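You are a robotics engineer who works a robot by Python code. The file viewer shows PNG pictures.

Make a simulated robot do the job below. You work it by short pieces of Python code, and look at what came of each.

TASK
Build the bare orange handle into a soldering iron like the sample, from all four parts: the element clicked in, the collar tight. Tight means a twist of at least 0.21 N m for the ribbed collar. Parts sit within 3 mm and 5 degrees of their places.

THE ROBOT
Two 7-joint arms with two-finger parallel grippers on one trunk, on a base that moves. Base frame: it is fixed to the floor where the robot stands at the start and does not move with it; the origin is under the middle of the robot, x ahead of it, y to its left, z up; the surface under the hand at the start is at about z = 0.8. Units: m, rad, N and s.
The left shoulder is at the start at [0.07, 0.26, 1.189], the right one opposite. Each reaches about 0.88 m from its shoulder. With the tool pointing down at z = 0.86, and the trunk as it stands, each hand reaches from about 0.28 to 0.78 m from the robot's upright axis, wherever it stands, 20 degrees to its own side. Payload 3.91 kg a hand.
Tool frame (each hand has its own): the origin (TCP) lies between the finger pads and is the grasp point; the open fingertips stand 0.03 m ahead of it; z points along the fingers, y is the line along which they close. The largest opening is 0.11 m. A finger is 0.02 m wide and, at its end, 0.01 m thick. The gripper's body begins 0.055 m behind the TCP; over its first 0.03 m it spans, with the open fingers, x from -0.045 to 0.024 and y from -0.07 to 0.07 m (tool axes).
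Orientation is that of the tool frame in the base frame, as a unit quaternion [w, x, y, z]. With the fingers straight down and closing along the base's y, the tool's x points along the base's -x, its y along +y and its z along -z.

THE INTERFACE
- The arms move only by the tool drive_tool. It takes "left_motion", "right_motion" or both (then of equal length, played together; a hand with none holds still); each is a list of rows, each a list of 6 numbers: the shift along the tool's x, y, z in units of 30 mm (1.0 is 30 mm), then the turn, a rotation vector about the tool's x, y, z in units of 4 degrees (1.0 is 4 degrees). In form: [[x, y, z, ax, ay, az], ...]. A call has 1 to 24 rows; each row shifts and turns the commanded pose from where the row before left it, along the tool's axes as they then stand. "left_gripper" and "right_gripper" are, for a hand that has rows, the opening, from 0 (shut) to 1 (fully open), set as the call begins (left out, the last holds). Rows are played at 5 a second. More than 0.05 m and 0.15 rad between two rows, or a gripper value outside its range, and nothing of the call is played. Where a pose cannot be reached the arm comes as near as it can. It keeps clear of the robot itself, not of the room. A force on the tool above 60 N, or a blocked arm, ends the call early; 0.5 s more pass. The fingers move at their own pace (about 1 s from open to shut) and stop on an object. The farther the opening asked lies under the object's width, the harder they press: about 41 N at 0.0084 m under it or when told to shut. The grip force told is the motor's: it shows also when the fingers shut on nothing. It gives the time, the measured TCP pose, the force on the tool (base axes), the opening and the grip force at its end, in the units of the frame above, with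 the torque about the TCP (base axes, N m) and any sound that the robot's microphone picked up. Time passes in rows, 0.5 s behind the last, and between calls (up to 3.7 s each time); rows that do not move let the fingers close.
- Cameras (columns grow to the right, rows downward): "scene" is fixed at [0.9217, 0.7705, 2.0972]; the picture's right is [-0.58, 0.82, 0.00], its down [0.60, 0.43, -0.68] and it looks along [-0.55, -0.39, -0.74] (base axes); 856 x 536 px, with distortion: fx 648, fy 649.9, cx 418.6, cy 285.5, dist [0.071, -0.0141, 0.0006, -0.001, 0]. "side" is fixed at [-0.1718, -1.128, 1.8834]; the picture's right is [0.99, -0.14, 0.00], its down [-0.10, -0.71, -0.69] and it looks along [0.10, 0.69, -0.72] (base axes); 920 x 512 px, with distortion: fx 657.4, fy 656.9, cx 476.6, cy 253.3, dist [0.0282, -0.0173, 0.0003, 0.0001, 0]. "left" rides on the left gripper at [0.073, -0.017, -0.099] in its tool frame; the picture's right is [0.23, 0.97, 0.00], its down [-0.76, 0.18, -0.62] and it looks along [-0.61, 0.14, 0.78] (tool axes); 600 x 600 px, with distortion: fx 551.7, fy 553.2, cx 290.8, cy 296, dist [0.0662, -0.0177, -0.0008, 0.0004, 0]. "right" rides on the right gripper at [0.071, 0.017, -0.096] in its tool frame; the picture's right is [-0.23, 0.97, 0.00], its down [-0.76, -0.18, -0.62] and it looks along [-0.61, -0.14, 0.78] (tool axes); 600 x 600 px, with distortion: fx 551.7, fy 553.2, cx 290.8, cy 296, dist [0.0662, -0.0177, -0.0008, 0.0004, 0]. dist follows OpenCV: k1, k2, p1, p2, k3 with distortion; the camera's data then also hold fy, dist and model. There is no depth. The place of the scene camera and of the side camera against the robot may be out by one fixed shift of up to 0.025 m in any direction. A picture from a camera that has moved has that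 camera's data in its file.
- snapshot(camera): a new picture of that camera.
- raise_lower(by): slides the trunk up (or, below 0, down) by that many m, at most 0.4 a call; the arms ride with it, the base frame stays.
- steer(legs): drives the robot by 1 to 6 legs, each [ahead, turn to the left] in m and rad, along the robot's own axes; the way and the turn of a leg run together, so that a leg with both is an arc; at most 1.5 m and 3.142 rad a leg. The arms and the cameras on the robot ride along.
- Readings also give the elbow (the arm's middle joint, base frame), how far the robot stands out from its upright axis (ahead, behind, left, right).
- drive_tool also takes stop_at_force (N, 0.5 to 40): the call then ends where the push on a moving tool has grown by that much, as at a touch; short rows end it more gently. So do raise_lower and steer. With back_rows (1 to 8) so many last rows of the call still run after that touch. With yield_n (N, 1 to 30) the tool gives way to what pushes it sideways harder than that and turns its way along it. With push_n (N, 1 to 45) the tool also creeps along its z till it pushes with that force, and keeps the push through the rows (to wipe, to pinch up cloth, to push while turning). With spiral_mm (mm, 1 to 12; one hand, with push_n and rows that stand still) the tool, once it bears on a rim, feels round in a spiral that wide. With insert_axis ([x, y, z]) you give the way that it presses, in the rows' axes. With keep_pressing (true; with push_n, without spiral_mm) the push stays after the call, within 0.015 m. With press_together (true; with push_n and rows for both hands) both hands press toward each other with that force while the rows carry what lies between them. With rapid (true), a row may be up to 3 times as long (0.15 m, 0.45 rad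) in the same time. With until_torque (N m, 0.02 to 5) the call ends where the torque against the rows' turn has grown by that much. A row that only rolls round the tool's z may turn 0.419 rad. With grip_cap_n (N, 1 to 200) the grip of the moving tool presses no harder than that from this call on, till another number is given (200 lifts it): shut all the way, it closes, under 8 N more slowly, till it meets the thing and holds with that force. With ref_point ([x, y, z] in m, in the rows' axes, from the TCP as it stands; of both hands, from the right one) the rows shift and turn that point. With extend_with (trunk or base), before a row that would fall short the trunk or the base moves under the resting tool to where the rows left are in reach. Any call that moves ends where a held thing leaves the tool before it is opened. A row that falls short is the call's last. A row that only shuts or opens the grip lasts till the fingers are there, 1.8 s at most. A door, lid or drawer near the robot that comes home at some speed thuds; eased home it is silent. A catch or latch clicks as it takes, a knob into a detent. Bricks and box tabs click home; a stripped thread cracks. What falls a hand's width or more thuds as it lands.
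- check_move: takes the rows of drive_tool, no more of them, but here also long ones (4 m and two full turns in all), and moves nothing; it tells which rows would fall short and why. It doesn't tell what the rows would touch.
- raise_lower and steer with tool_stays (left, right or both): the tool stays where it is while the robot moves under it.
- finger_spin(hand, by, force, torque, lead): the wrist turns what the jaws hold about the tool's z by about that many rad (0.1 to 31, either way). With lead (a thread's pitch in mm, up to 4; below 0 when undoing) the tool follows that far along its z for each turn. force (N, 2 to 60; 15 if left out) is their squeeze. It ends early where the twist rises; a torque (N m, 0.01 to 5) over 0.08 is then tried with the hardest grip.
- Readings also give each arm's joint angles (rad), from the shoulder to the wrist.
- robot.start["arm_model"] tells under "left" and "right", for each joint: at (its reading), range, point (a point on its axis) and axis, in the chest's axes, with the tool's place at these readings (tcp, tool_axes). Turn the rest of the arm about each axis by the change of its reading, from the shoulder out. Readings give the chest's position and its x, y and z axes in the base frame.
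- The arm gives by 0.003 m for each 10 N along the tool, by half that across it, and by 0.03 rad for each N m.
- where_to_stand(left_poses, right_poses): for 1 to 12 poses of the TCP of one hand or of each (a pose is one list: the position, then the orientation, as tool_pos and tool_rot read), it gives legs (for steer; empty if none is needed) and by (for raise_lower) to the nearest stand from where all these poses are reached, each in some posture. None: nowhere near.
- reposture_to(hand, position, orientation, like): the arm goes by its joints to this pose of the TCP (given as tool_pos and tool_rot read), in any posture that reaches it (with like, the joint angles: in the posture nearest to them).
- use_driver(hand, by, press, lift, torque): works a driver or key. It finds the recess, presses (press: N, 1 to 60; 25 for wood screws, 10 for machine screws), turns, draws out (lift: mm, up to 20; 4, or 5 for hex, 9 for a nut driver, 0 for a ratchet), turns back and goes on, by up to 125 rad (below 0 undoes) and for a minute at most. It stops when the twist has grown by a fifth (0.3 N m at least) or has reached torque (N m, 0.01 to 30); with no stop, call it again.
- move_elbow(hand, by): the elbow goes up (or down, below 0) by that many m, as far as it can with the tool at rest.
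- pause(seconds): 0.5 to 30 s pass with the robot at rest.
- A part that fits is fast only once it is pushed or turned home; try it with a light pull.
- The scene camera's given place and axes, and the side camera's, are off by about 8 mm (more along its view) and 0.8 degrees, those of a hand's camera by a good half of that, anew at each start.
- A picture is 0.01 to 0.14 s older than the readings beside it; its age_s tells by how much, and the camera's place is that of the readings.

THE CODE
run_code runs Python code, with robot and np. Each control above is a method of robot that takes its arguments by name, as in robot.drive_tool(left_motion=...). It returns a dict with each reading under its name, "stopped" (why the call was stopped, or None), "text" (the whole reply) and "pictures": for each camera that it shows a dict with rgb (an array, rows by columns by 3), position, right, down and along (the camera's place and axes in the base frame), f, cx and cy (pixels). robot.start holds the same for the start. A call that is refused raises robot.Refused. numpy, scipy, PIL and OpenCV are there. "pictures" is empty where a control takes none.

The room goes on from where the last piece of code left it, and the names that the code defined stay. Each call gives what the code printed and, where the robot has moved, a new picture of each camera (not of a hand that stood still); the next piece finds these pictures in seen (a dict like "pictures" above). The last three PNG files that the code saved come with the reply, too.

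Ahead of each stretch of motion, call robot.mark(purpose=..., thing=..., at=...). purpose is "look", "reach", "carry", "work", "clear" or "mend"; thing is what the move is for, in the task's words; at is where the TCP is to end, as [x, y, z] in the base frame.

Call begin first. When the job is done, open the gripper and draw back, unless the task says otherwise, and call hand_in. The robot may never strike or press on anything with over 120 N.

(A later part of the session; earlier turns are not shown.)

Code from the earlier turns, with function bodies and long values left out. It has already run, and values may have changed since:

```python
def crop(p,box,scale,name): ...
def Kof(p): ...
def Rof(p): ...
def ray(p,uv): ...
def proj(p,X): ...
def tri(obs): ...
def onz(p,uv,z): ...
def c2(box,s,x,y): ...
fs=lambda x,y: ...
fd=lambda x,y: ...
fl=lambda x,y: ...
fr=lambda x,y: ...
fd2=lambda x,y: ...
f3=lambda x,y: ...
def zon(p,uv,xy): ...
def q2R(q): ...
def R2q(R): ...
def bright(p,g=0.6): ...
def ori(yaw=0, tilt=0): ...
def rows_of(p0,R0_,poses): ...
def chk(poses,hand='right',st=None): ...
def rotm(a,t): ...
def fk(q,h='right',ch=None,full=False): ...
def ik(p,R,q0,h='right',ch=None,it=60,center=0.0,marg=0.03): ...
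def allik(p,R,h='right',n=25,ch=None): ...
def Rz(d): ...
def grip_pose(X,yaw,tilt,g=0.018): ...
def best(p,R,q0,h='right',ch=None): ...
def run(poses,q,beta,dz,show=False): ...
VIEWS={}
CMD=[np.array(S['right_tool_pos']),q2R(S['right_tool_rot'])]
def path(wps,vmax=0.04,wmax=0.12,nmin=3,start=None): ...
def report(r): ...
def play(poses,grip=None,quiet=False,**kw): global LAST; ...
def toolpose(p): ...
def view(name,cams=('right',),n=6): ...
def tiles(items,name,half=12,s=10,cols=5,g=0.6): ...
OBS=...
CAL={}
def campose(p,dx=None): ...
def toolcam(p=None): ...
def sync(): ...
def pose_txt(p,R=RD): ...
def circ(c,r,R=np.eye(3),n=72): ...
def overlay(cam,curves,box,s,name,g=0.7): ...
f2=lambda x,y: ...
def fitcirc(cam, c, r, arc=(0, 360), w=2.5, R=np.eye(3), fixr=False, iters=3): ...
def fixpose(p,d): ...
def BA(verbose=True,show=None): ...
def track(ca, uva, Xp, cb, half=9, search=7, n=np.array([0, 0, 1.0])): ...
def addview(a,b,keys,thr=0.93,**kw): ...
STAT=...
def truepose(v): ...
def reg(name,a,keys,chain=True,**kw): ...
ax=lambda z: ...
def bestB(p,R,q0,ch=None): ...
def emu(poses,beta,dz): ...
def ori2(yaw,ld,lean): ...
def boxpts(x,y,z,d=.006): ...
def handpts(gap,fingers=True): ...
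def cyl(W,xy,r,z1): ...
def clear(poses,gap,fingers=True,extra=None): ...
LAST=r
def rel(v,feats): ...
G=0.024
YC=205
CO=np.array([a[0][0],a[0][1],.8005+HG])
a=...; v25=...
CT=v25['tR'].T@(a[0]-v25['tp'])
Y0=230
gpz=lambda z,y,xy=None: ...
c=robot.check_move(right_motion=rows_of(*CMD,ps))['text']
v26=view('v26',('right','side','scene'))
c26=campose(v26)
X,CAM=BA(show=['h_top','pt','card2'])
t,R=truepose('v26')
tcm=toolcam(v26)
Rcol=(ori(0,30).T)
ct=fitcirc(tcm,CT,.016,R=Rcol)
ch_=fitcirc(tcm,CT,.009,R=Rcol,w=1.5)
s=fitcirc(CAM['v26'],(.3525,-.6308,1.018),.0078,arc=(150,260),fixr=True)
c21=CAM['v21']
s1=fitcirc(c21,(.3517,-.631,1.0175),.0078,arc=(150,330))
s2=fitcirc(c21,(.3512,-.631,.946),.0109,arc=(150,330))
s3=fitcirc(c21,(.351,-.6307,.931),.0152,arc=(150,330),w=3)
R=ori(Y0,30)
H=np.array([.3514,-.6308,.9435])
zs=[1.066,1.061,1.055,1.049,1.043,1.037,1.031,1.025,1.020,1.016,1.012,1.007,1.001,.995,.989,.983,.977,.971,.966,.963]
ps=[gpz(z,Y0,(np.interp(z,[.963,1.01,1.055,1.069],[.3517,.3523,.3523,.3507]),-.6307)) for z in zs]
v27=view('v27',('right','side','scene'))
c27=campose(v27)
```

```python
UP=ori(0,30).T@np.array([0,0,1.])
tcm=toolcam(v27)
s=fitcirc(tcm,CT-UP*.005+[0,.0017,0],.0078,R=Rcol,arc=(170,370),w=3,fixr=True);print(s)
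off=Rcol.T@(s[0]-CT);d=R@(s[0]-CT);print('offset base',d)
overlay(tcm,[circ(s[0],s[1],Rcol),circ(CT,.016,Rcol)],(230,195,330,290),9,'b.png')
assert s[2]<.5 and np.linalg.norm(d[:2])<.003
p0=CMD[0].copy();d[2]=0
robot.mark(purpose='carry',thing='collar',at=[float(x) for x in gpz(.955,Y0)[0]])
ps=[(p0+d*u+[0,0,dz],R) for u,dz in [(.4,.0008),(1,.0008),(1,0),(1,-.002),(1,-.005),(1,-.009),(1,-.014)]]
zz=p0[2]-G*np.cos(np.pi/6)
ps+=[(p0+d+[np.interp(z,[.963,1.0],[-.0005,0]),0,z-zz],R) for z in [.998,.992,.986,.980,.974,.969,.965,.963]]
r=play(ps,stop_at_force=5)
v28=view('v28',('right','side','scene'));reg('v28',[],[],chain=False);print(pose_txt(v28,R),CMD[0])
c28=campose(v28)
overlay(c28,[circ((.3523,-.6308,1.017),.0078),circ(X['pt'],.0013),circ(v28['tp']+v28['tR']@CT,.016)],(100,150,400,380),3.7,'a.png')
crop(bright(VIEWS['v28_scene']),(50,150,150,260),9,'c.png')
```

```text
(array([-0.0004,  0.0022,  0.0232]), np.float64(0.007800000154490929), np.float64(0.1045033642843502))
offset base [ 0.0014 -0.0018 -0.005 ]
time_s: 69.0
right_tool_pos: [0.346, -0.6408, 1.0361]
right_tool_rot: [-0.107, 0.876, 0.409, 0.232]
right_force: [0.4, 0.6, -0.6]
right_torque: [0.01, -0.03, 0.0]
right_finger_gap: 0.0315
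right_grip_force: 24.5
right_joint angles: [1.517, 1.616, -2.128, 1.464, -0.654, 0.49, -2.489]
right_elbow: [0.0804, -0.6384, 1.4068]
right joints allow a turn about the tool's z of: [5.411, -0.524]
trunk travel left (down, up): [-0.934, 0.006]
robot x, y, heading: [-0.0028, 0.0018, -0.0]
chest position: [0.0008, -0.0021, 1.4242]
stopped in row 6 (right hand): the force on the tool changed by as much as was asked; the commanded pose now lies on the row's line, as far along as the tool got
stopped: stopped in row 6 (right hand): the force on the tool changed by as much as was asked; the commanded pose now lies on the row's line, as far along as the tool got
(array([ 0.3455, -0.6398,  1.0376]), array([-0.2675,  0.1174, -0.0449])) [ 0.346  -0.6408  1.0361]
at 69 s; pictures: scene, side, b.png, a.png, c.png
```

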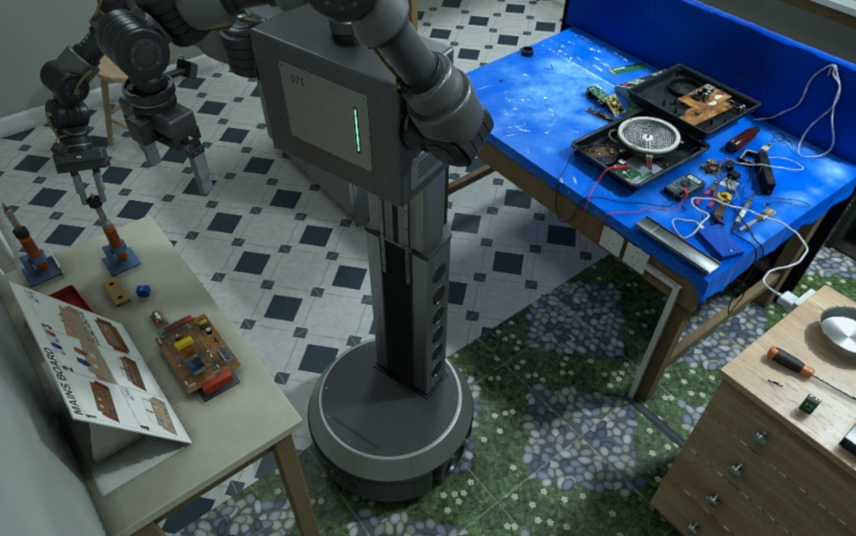

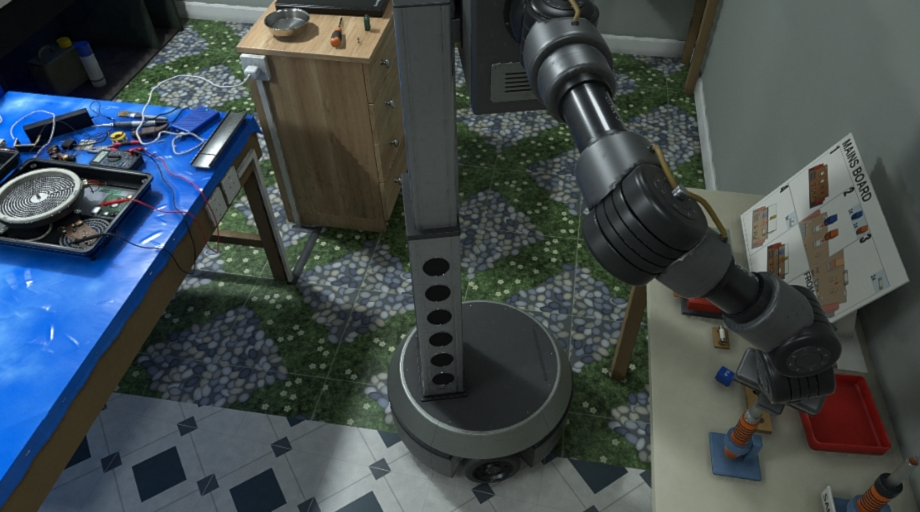

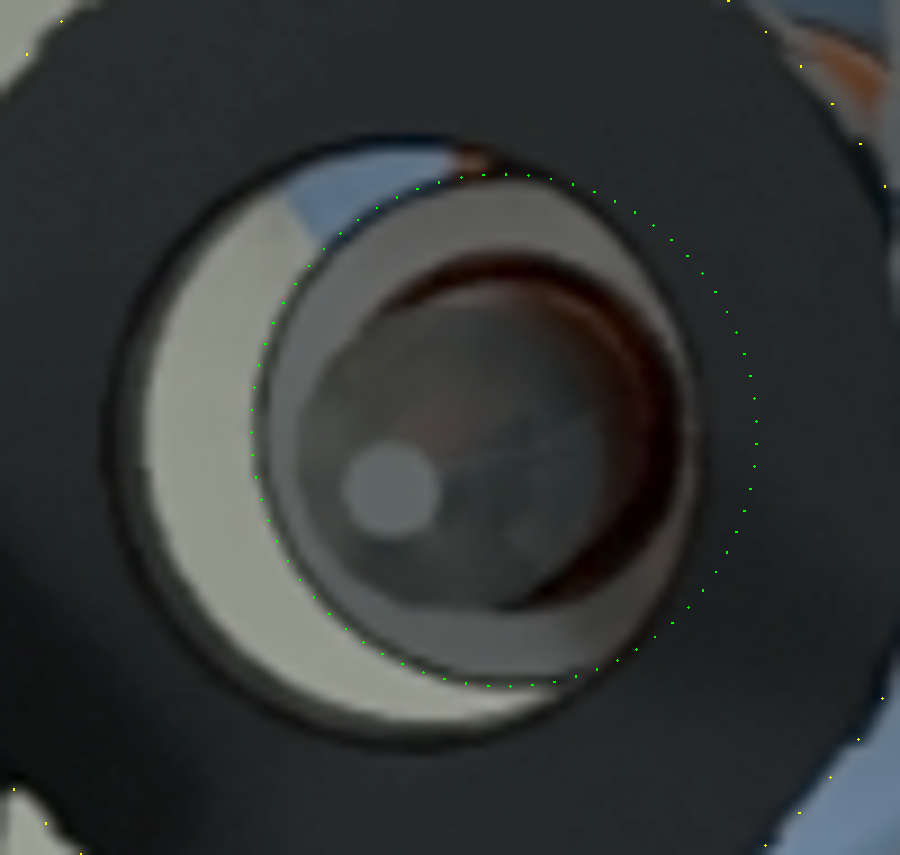

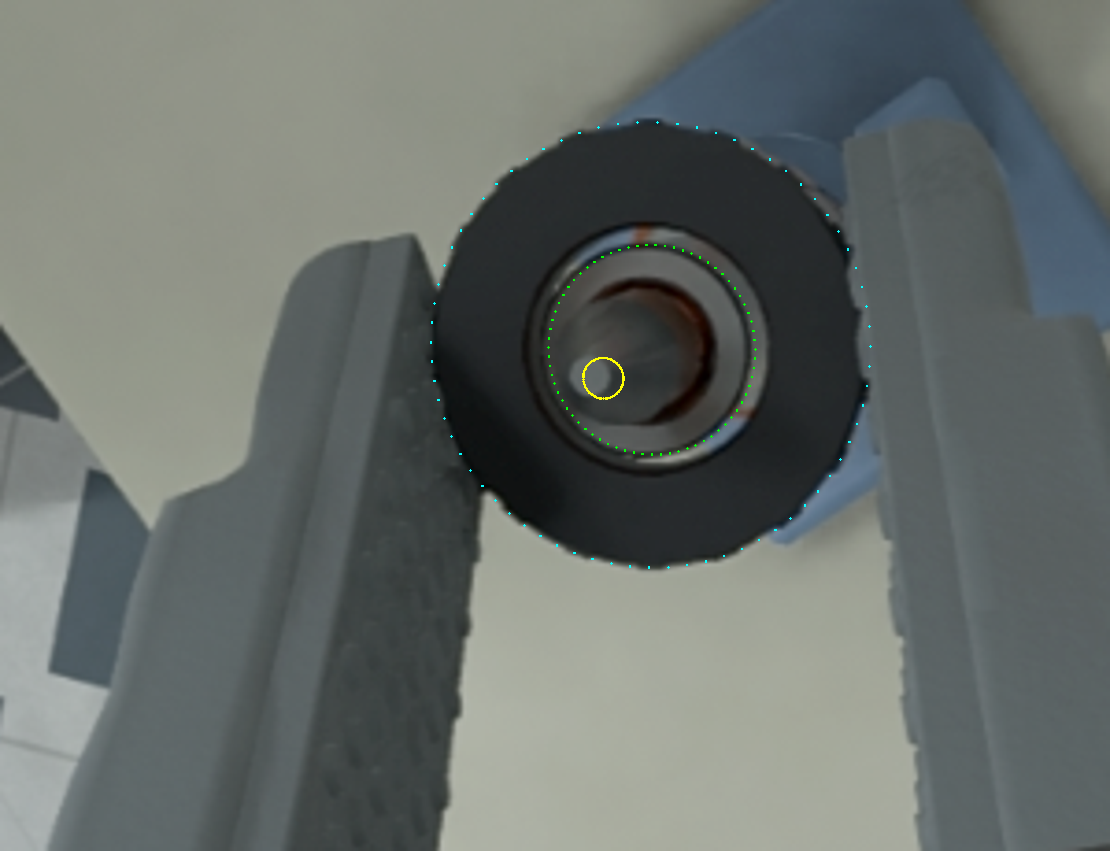

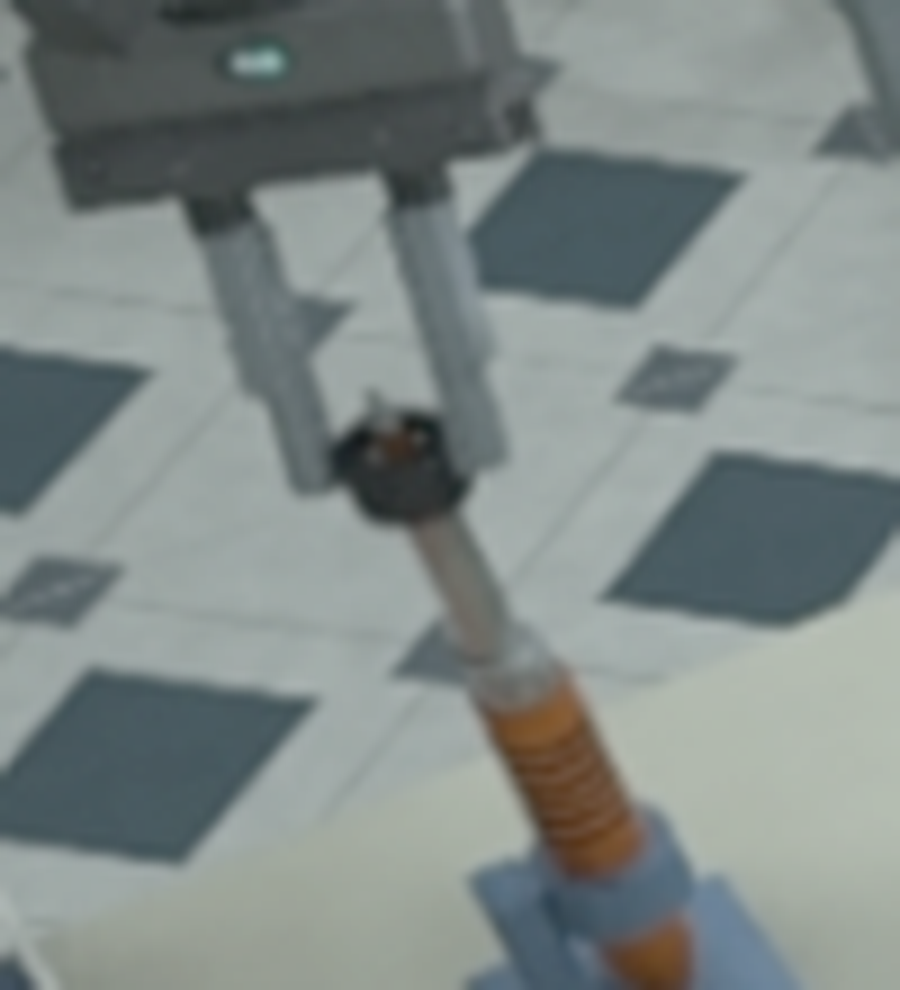

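```python
tcm=toolcam(v28)
s=fitcirc(tcm,CT-UP*.004+[0,-.0008,0],.0078,R=Rcol,arc=(0,180),w=2,fixr=True);print(s,R@(s[0]-CT))
robot.mark(purpose='work',thing='collar',at=[float(x) for x in gpz(.955,Y0)[0]])
r=play([tuple(CMD)]*3,push_n=4,spiral_mm=2.5,insert_axis=[float(x) for x in -UP])
v29=view('v29',('right','side','scene'));reg('v29',[],[],chain=False);print(pose_txt(v29,R),v29['tp']+v29['tR']@CT)
c29=campose(v29)
overlay(c29,[circ((.3523,-.6308,1.017),.0078),circ(X['pt'],.0013),circ(v29['tp']+v29['tR']@CT,.016)],(60,150,400,400),3.3,'a.png')
crop(bright(VIEWS['v29_scene']),(50,150,150,260),9,'c.png')
```

```text
(array([-0.    , -0.0011,  0.0223]), np.float64(0.007800000001480261), np.float64(0.3839211644225883)) [-0.0012  0.0002 -0.004 ]
time_s: 84.1
right_tool_pos: [0.3448, -0.6389, 0.9721]
right_tool_rot: [-0.109, 0.876, 0.407, 0.236]
right_force: [-1.0, -0.1, -0.8]
right_mean force: [-0.01, 0.03, 0.83]
right_torque: [-0.02, -0.02, 0.01]
right_finger_gap: 0.0315
right_grip_force: 24.5
right_joint angles: [1.29, 1.48, -2.241, 1.351, -0.26, 0.55, -2.353]
right_elbow: [0.1234, -0.6341, 1.3907]
right joints allow a turn about the tool's z of: [5.411, -0.698]
the right tool went since the first touch: [-0.0015, 0.0007, -0.0061]
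trunk travel left (down, up): [-0.934, 0.006]
robot x, y, heading: [-0.0028, 0.0018, -0.0]
chest position: [-0.0001, 0.001, 1.4228]
stopped in row 3 (right hand): it sank and bears again, or is held from two sides; the commanded pose is now the measured one
stopped: stopped in row 3 (right hand): it sank and bears again, or is held from two sides; the commanded pose is now the measured one
(array([ 0.3447, -0.6392,  0.9723]), array([-0.0403, -0.1626, -0.089 ])) [ 0.3522 -0.6303  0.957 ]
at 84 s; pictures: scene, right, side, a.png, c.png
```

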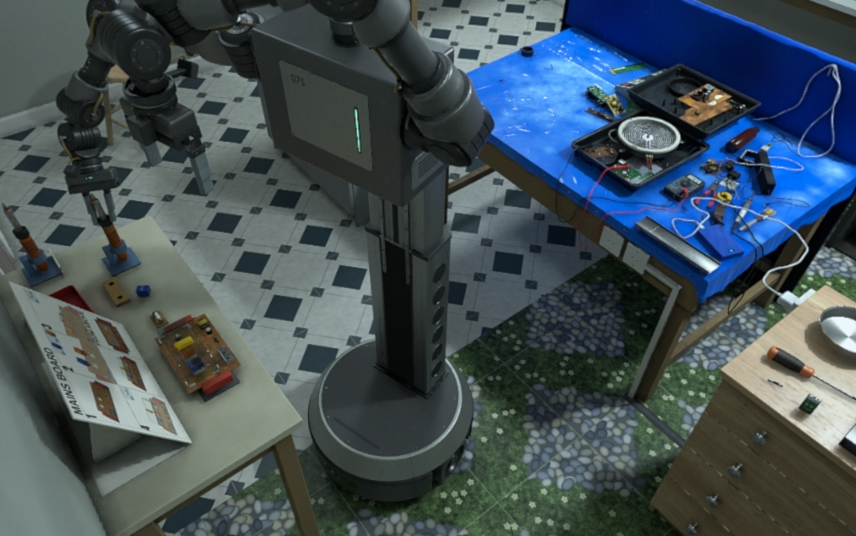

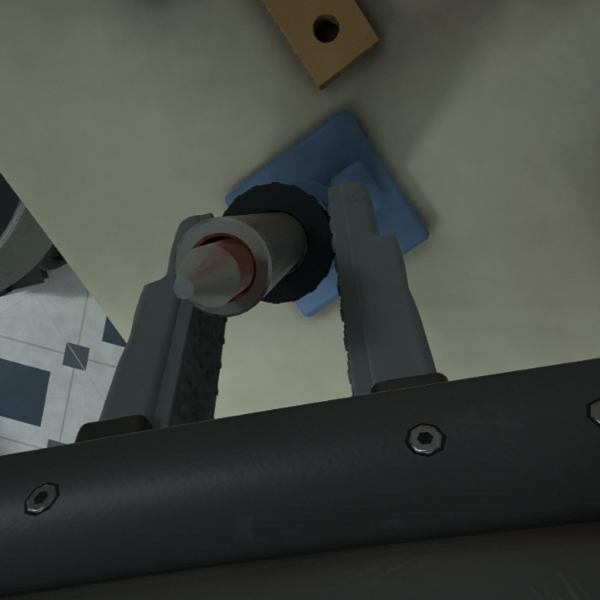

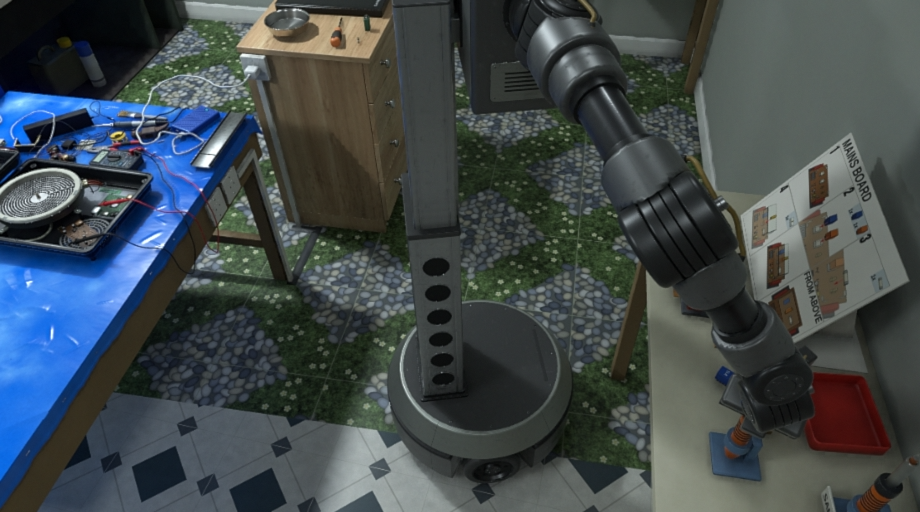

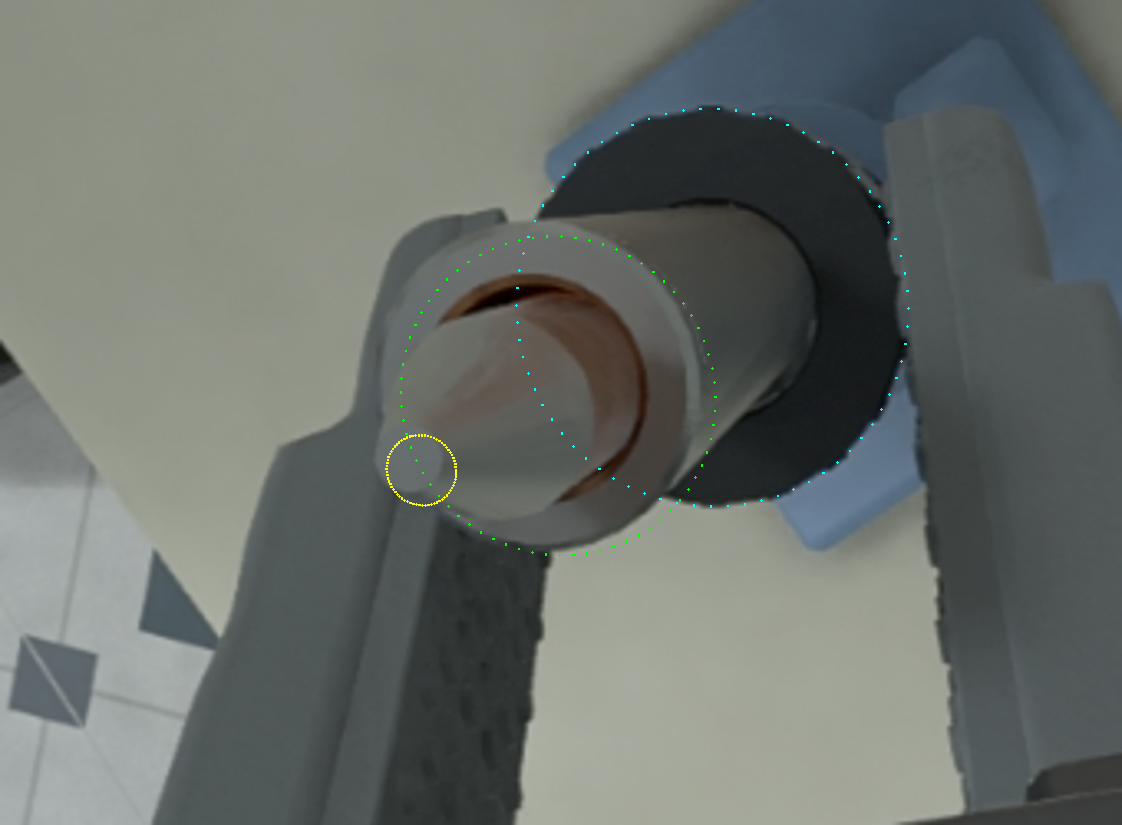

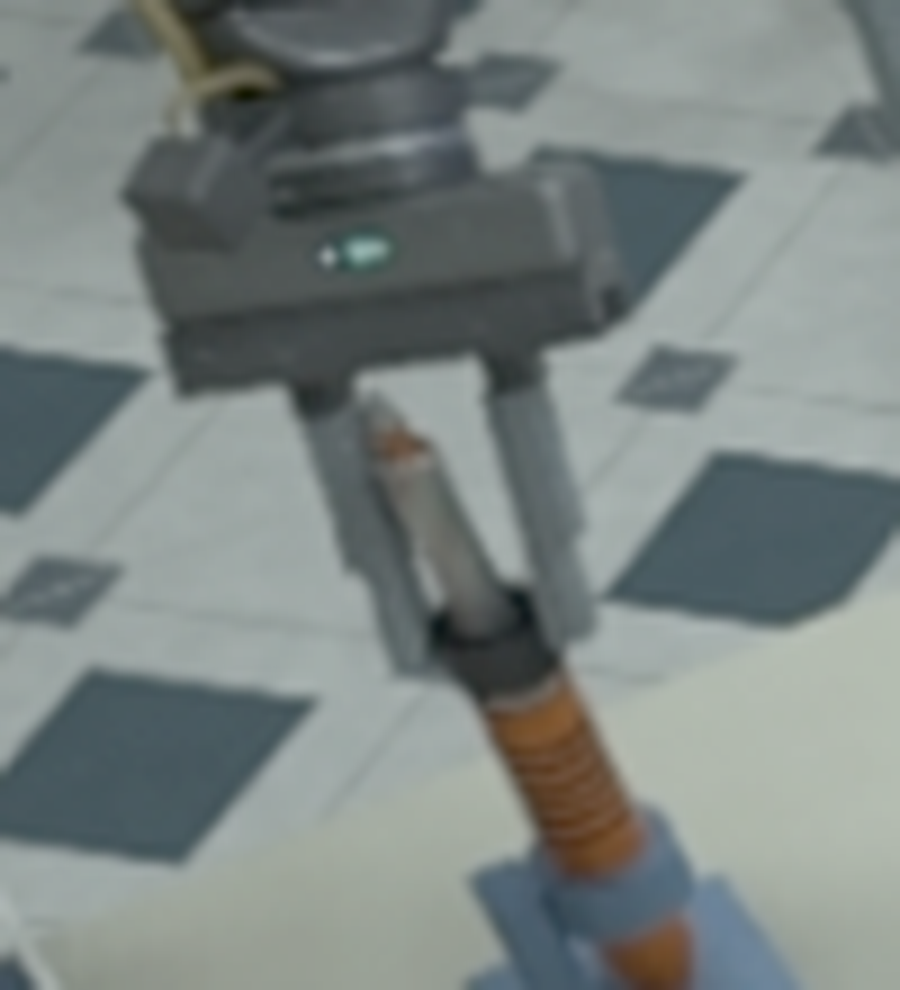

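```python
REF=[float(x) for x in CT-UP*.0056]
LOG=[]
def state(r,tag=''):
    R=q2R(r['right_tool_rot']);p=np.array(r['right_tool_pos']);a=p+R@CT
    yaw=(np.degrees(np.arctan2(R[1,1],R[0,1]))-90+60)%360-60
    F=np.array(r['right_force']);T=np.array(r['right_torque'])+np.cross(p-a,F)
    lean=np.degrees((R@UP)[:2])
    print(f"{tag} t={r['time_s']} yaw={yaw:.1f} top={a} lean={lean.round(2)} F={F} T={T.round(3)} gap={r['right_finger_gap']} grip={r['right_grip_force']} q={r['right_joint angles']} heard={r.get('heard')} stop={r['stopped']}")
    LOG.append((tag,yaw,a,F,T));return yaw,a,F,T
def turnrows(deg,n,ramp=2.5,dz=0):
    k=np.arange(n)+.5;v=np.minimum(1,np.minimum(k+.3,n-k+.1)/ramp);v/=v.sum()
    return [[*map(float,UP*dz*u/.03),*map(float,UP*deg*u/4)] for u in v]
def turn(deg,n,dz=0,tag='',ramp=2.5,**kw):
    global LAST
    LAST=robot.drive_tool(right_motion=turnrows(deg,n,ramp,dz),ref_point=REF,**kw);return state(LAST,tag)
y,a,_,_=state(LAST,'start')
chkp=[grip_pose([*H[:2],.951],yy,30,G) for yy in list(range(215,-21,-20))+list(range(10,251,24))]
print(robot.check_move(right_motion=rows_of(*CMD,chkp))['text'])
robot.mark(purpose='work',thing='collar',at=[float(x) for x in gpz(.951,125)[0]])
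turn(-105,20,tag='s1a',push_n=4,insert_axis=[float(x) for x in -UP],until_torque=0.2)
v30=view('v30',('right','side','scene'))
crop(bright(v30),(60,150,400,400),3,'a.png')
crop(bright(VIEWS['v30_side']),(700,350,800,460),9,'c.png')
```

```text
start t=84.1 yaw=229.8 top=[ 0.3524 -0.6299  0.9568] lean=[-0.13 -0.05] F=[-1.  -0.1 -0.8] T=[-0.011 -0.041  0.002] gap=0.0315 grip=24.5 q=[1.29, 1.48, -2.241, 1.351, -0.26, 0.55, -2.353] heard=None stop=stopped in row 3 (right hand): it sank and bears again, or is held from two sides; the commanded pose is now the measured one
every row is in reach
s1a t=88.5 yaw=125.0 top=[ 0.3523 -0.6302  0.9564] lean=[-0.02  0.35] F=[ 0.2 -0.1  3.4] T=[0.044 0.076 0.019] gap=0.0315 grip=24.1 q=[1.194, 1.435, -2.054, 1.864, -0.546, -0.77, -0.393] heard=None stop=None
at 88 s; pictures: scene, right, side, a.png, c.png
```

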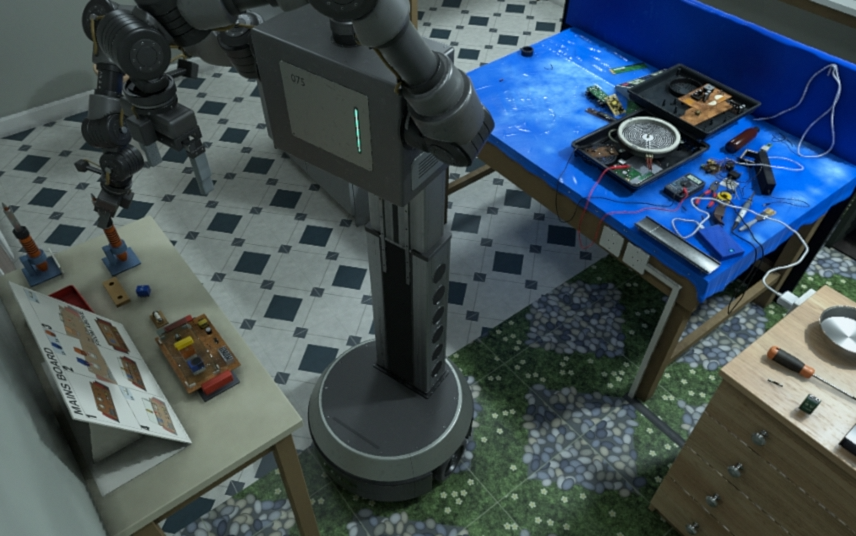

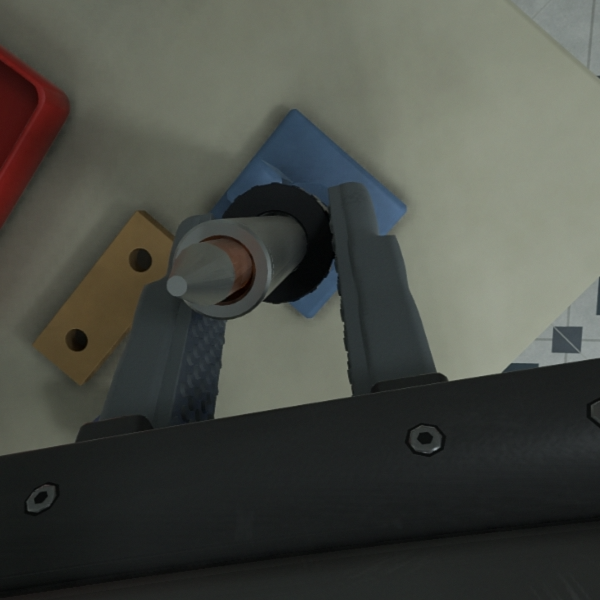

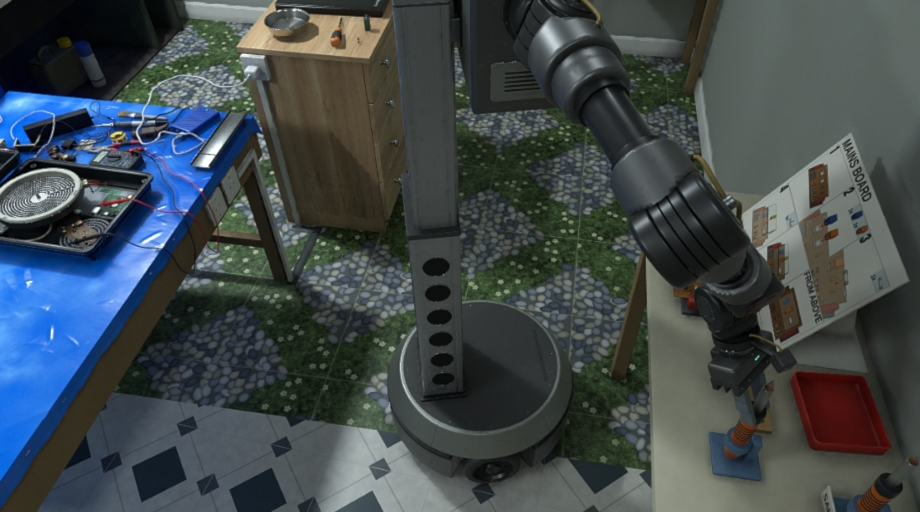

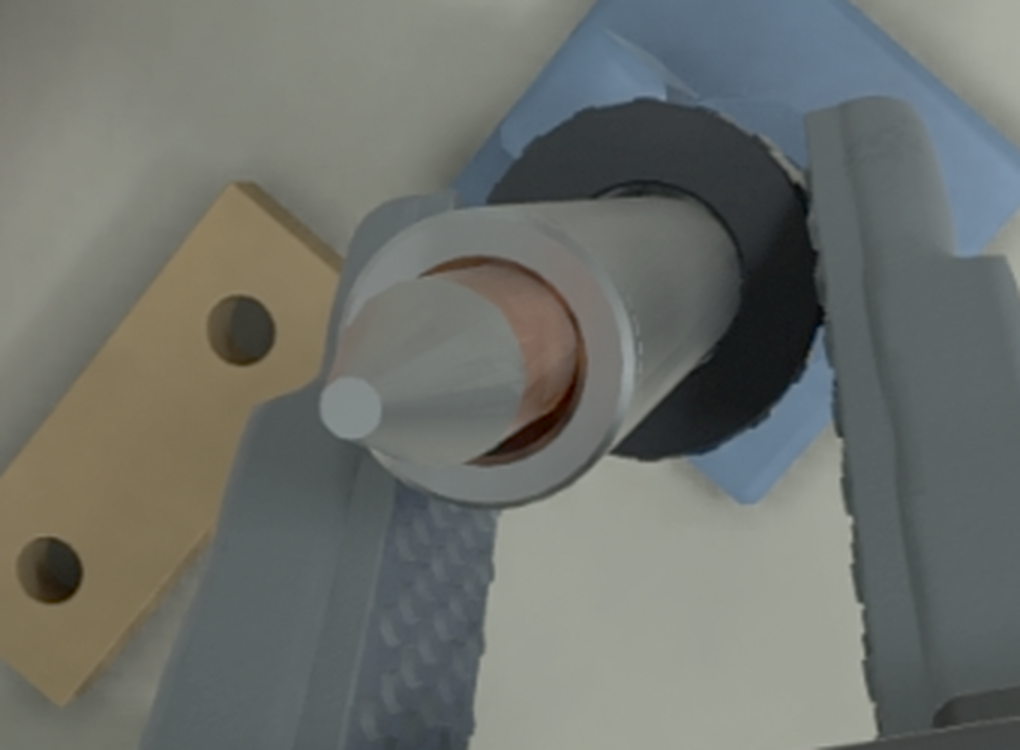

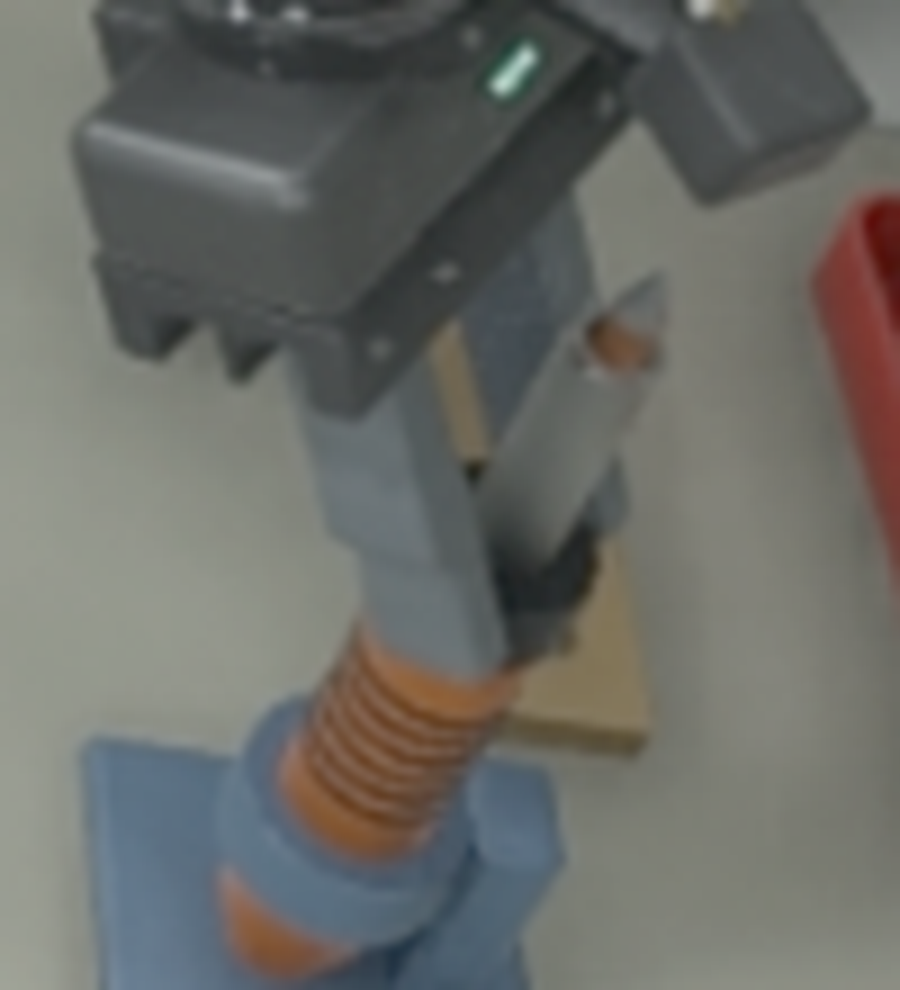

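```python
def depth(v):
    # height of the sleeve's top over the gripped collar's top, from its size in the hand camera
    tcm=toolcam(v);c0=CT+UP*.062
    best_=None
    for dx in (-.001,0,.001):
        for dy in (-.001,0,.001):
            s=fitcirc(tcm,c0+Rcol@[dx,dy,0],.0079,R=Rcol,arc=[(-35,40),(195,235)],w=3)
            if best_ is None or s[2]<best_[2]: best_=s
    D=np.dot(CAL['t']-c0,UP);return best_,.062+D*(1-.0079/best_[1])
robot.mark(purpose='work',thing='collar',at=[float(x) for x in gpz(.950,-10)[0]])
turn(-135,21,tag='s1b',push_n=4,insert_axis=[float(x) for x in -UP],until_torque=0.2)
v31=view('v31',('right','side','scene'))
for v in (v29,v30,v31): print(depth(v),(toolpose(v)[0]+toolpose(v)[1]@CT))
crop(bright(v31),(60,150,400,400),3,'a.png')
crop(bright(VIEWS['v31_side']),(700,350,800,460),9,'c.png')
```

```text
s1b t=93.2 yaw=-10.1 top=[ 0.3515 -0.6315  0.9561] lean=[ 0.24 -0.05] F=[-2.9  0.3  2.4] T=[ 0.061 -0.062  0.048] gap=0.0315 grip=24.0 q=[1.189, 0.78, -2.129, 0.459, -1.484, 0.539, 1.388] heard=None stop=None
((array([ 0.034 ,  0.0002, -0.0343]), np.float64(0.007907082110247663), np.float64(0.16868642339252338)), np.float64(0.0620763573325752)) [ 0.3521 -0.6306  0.9572]
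((array([ 0.0336, -0.0001, -0.0345]), np.float64(0.007939108669009027), np.float64(0.07769647746854728)), np.float64(0.06241995775304838)) [ 0.3518 -0.6314  0.9583]
((array([ 0.0335,  0.0003, -0.0346]), np.float64(0.007793640313007809), np.float64(0.17510243497599912)), np.float64(0.06083656799671579)) [ 0.3493 -0.63    0.9564]
at 93 s; pictures: scene, right, side, a.png, c.png
```

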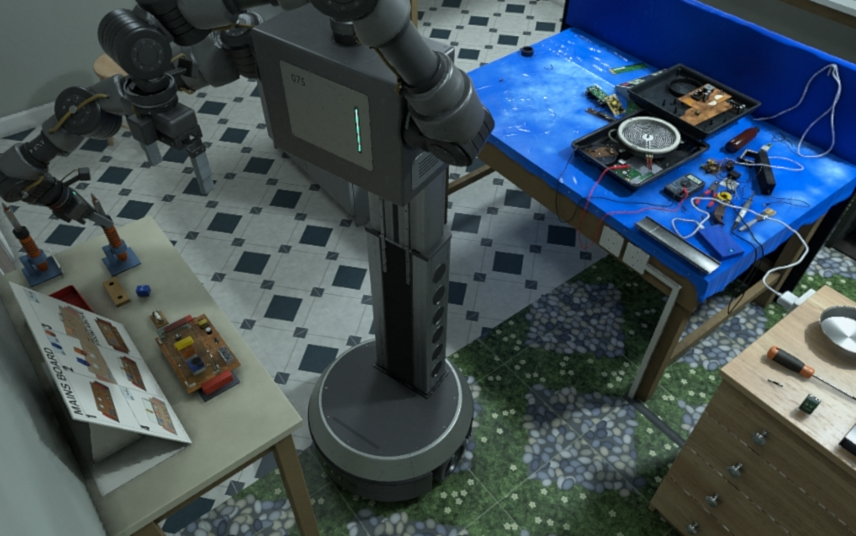

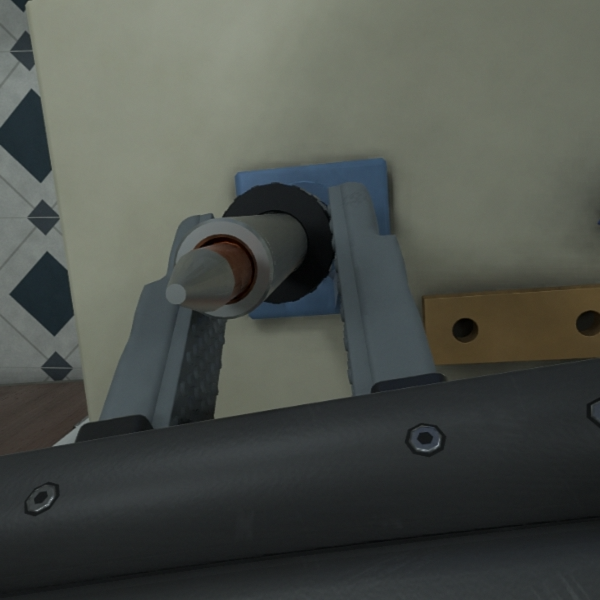

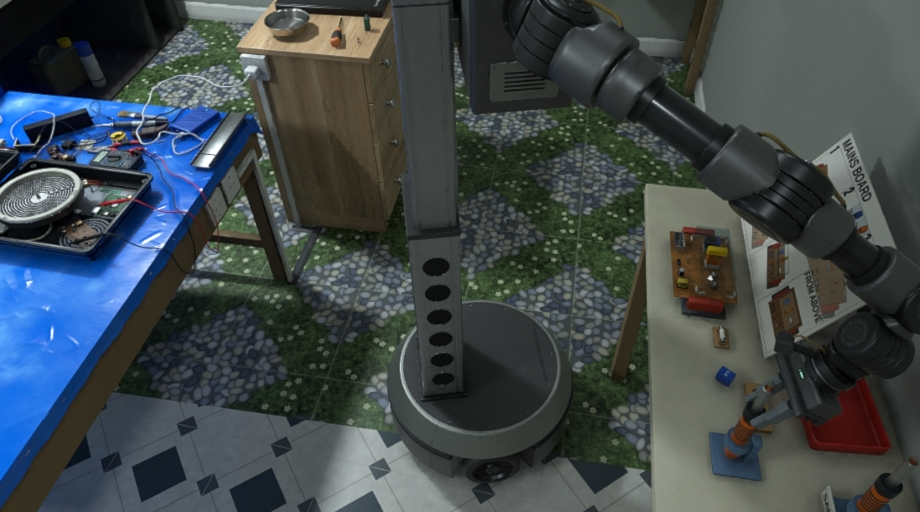

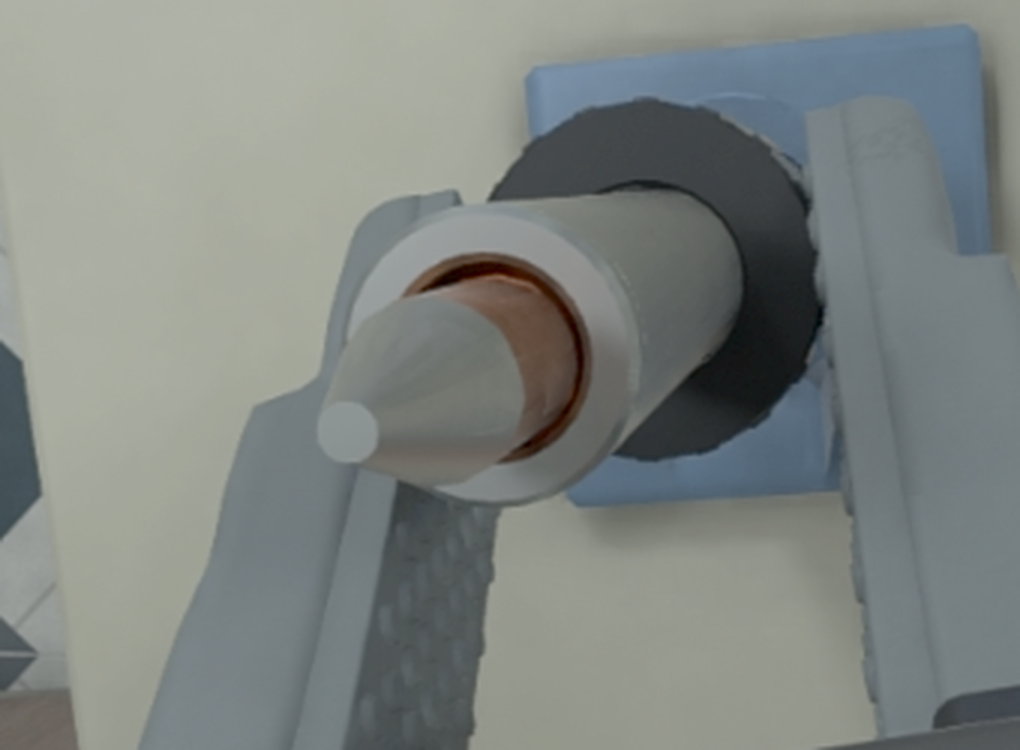

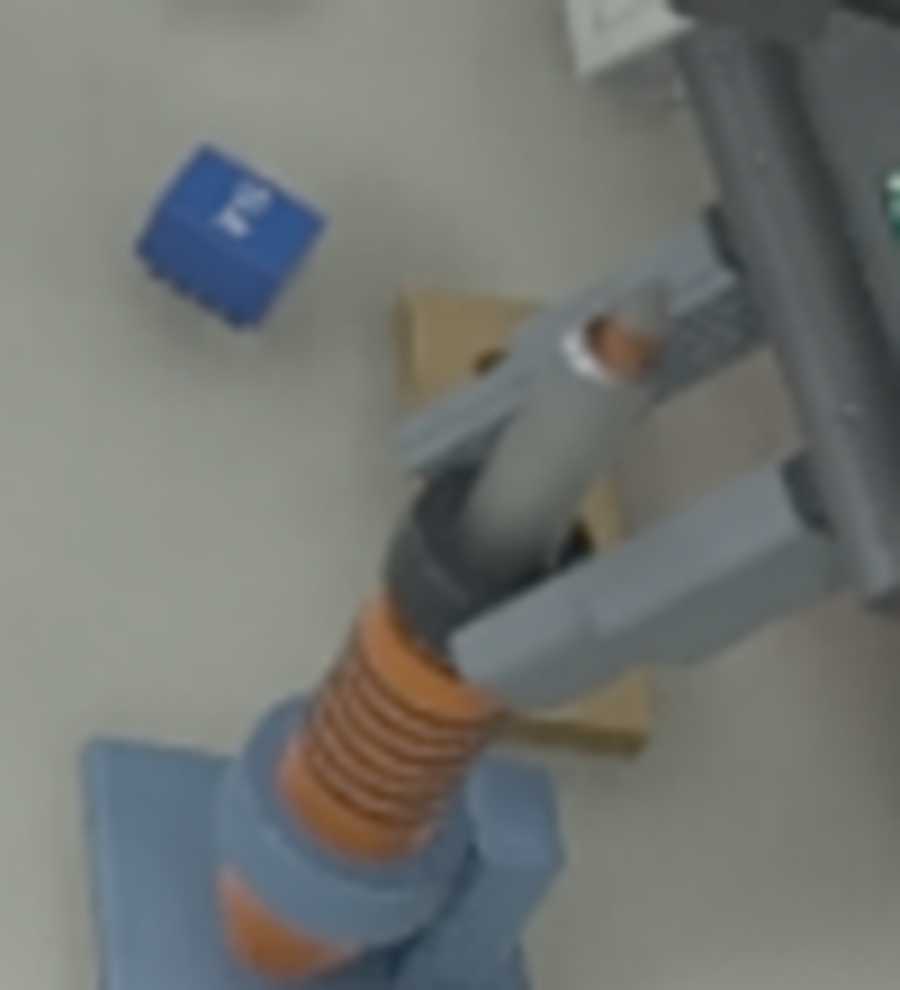

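```python
def back(to=230,n=None,dz=.001,tag='back'):
    global LAST
    y=LOG[-1][1];deg=to-y;n=n or int(np.ceil(deg/12.5))+2
    robot.mark(purpose='reach',thing='collar',at=[float(x) for x in gpz(LOG[-1][2][2]-.0056,to)[0]])
    LAST=robot.drive_tool(right_motion=[[0.]*6]+turnrows(deg,n,2.5,dz),ref_point=REF,right_gripper=0.44,rapid=True)
    return state(LAST,tag)
def centre(name):
    v=view(name,('right',),n=3);tcm=toolcam(v)
    s=fitcirc(tcm,CT,.016,R=Rcol,arc=[(-70,25),(130,235)],w=8,fixr=True,iters=4);s=fitcirc(tcm,s[0],.016,R=Rcol,arc=[(-70,25),(130,235)],w=2,fixr=True)
    print('collar offset (tool)',s[0]-CT,'rms',round(s[2],2));return v,s
back(230)
v32=view('v32',('right','side','scene'))
tcm=toolcam(v32)
for ang in (0,90,180,270): print(ang,proj(tcm,CT+Rcol@[.016*np.cos(np.radians(ang)),.016*np.sin(np.radians(ang)),0]))
overlay(tcm,[circ(CT,.016,Rcol)],(120,150,420,380),3.5,'a.png')
crop(bright(VIEWS['v32_scene']),(50,150,150,260),9,'c.png')
```

```text
back t=99.3 yaw=230.4 top=[ 0.3516 -0.6309  0.9543] lean=[-0.14 -0.17] F=[ 0.1  0.  -1.3] T=[ 0.022  0.012 -0.009] gap=0.0484 grip=0.0 q=[1.189, 1.478, -2.129, 1.337, -0.276, 0.559, -2.37] heard=None stop=None
0 [[286.9715 301.9725]]
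90 [[333.6067 231.8208]]
180 [[262.1018 183.869 ]]
270 [[217.5667 255.5865]]
at 99 s; pictures: scene, right, side, a.png, c.png
```

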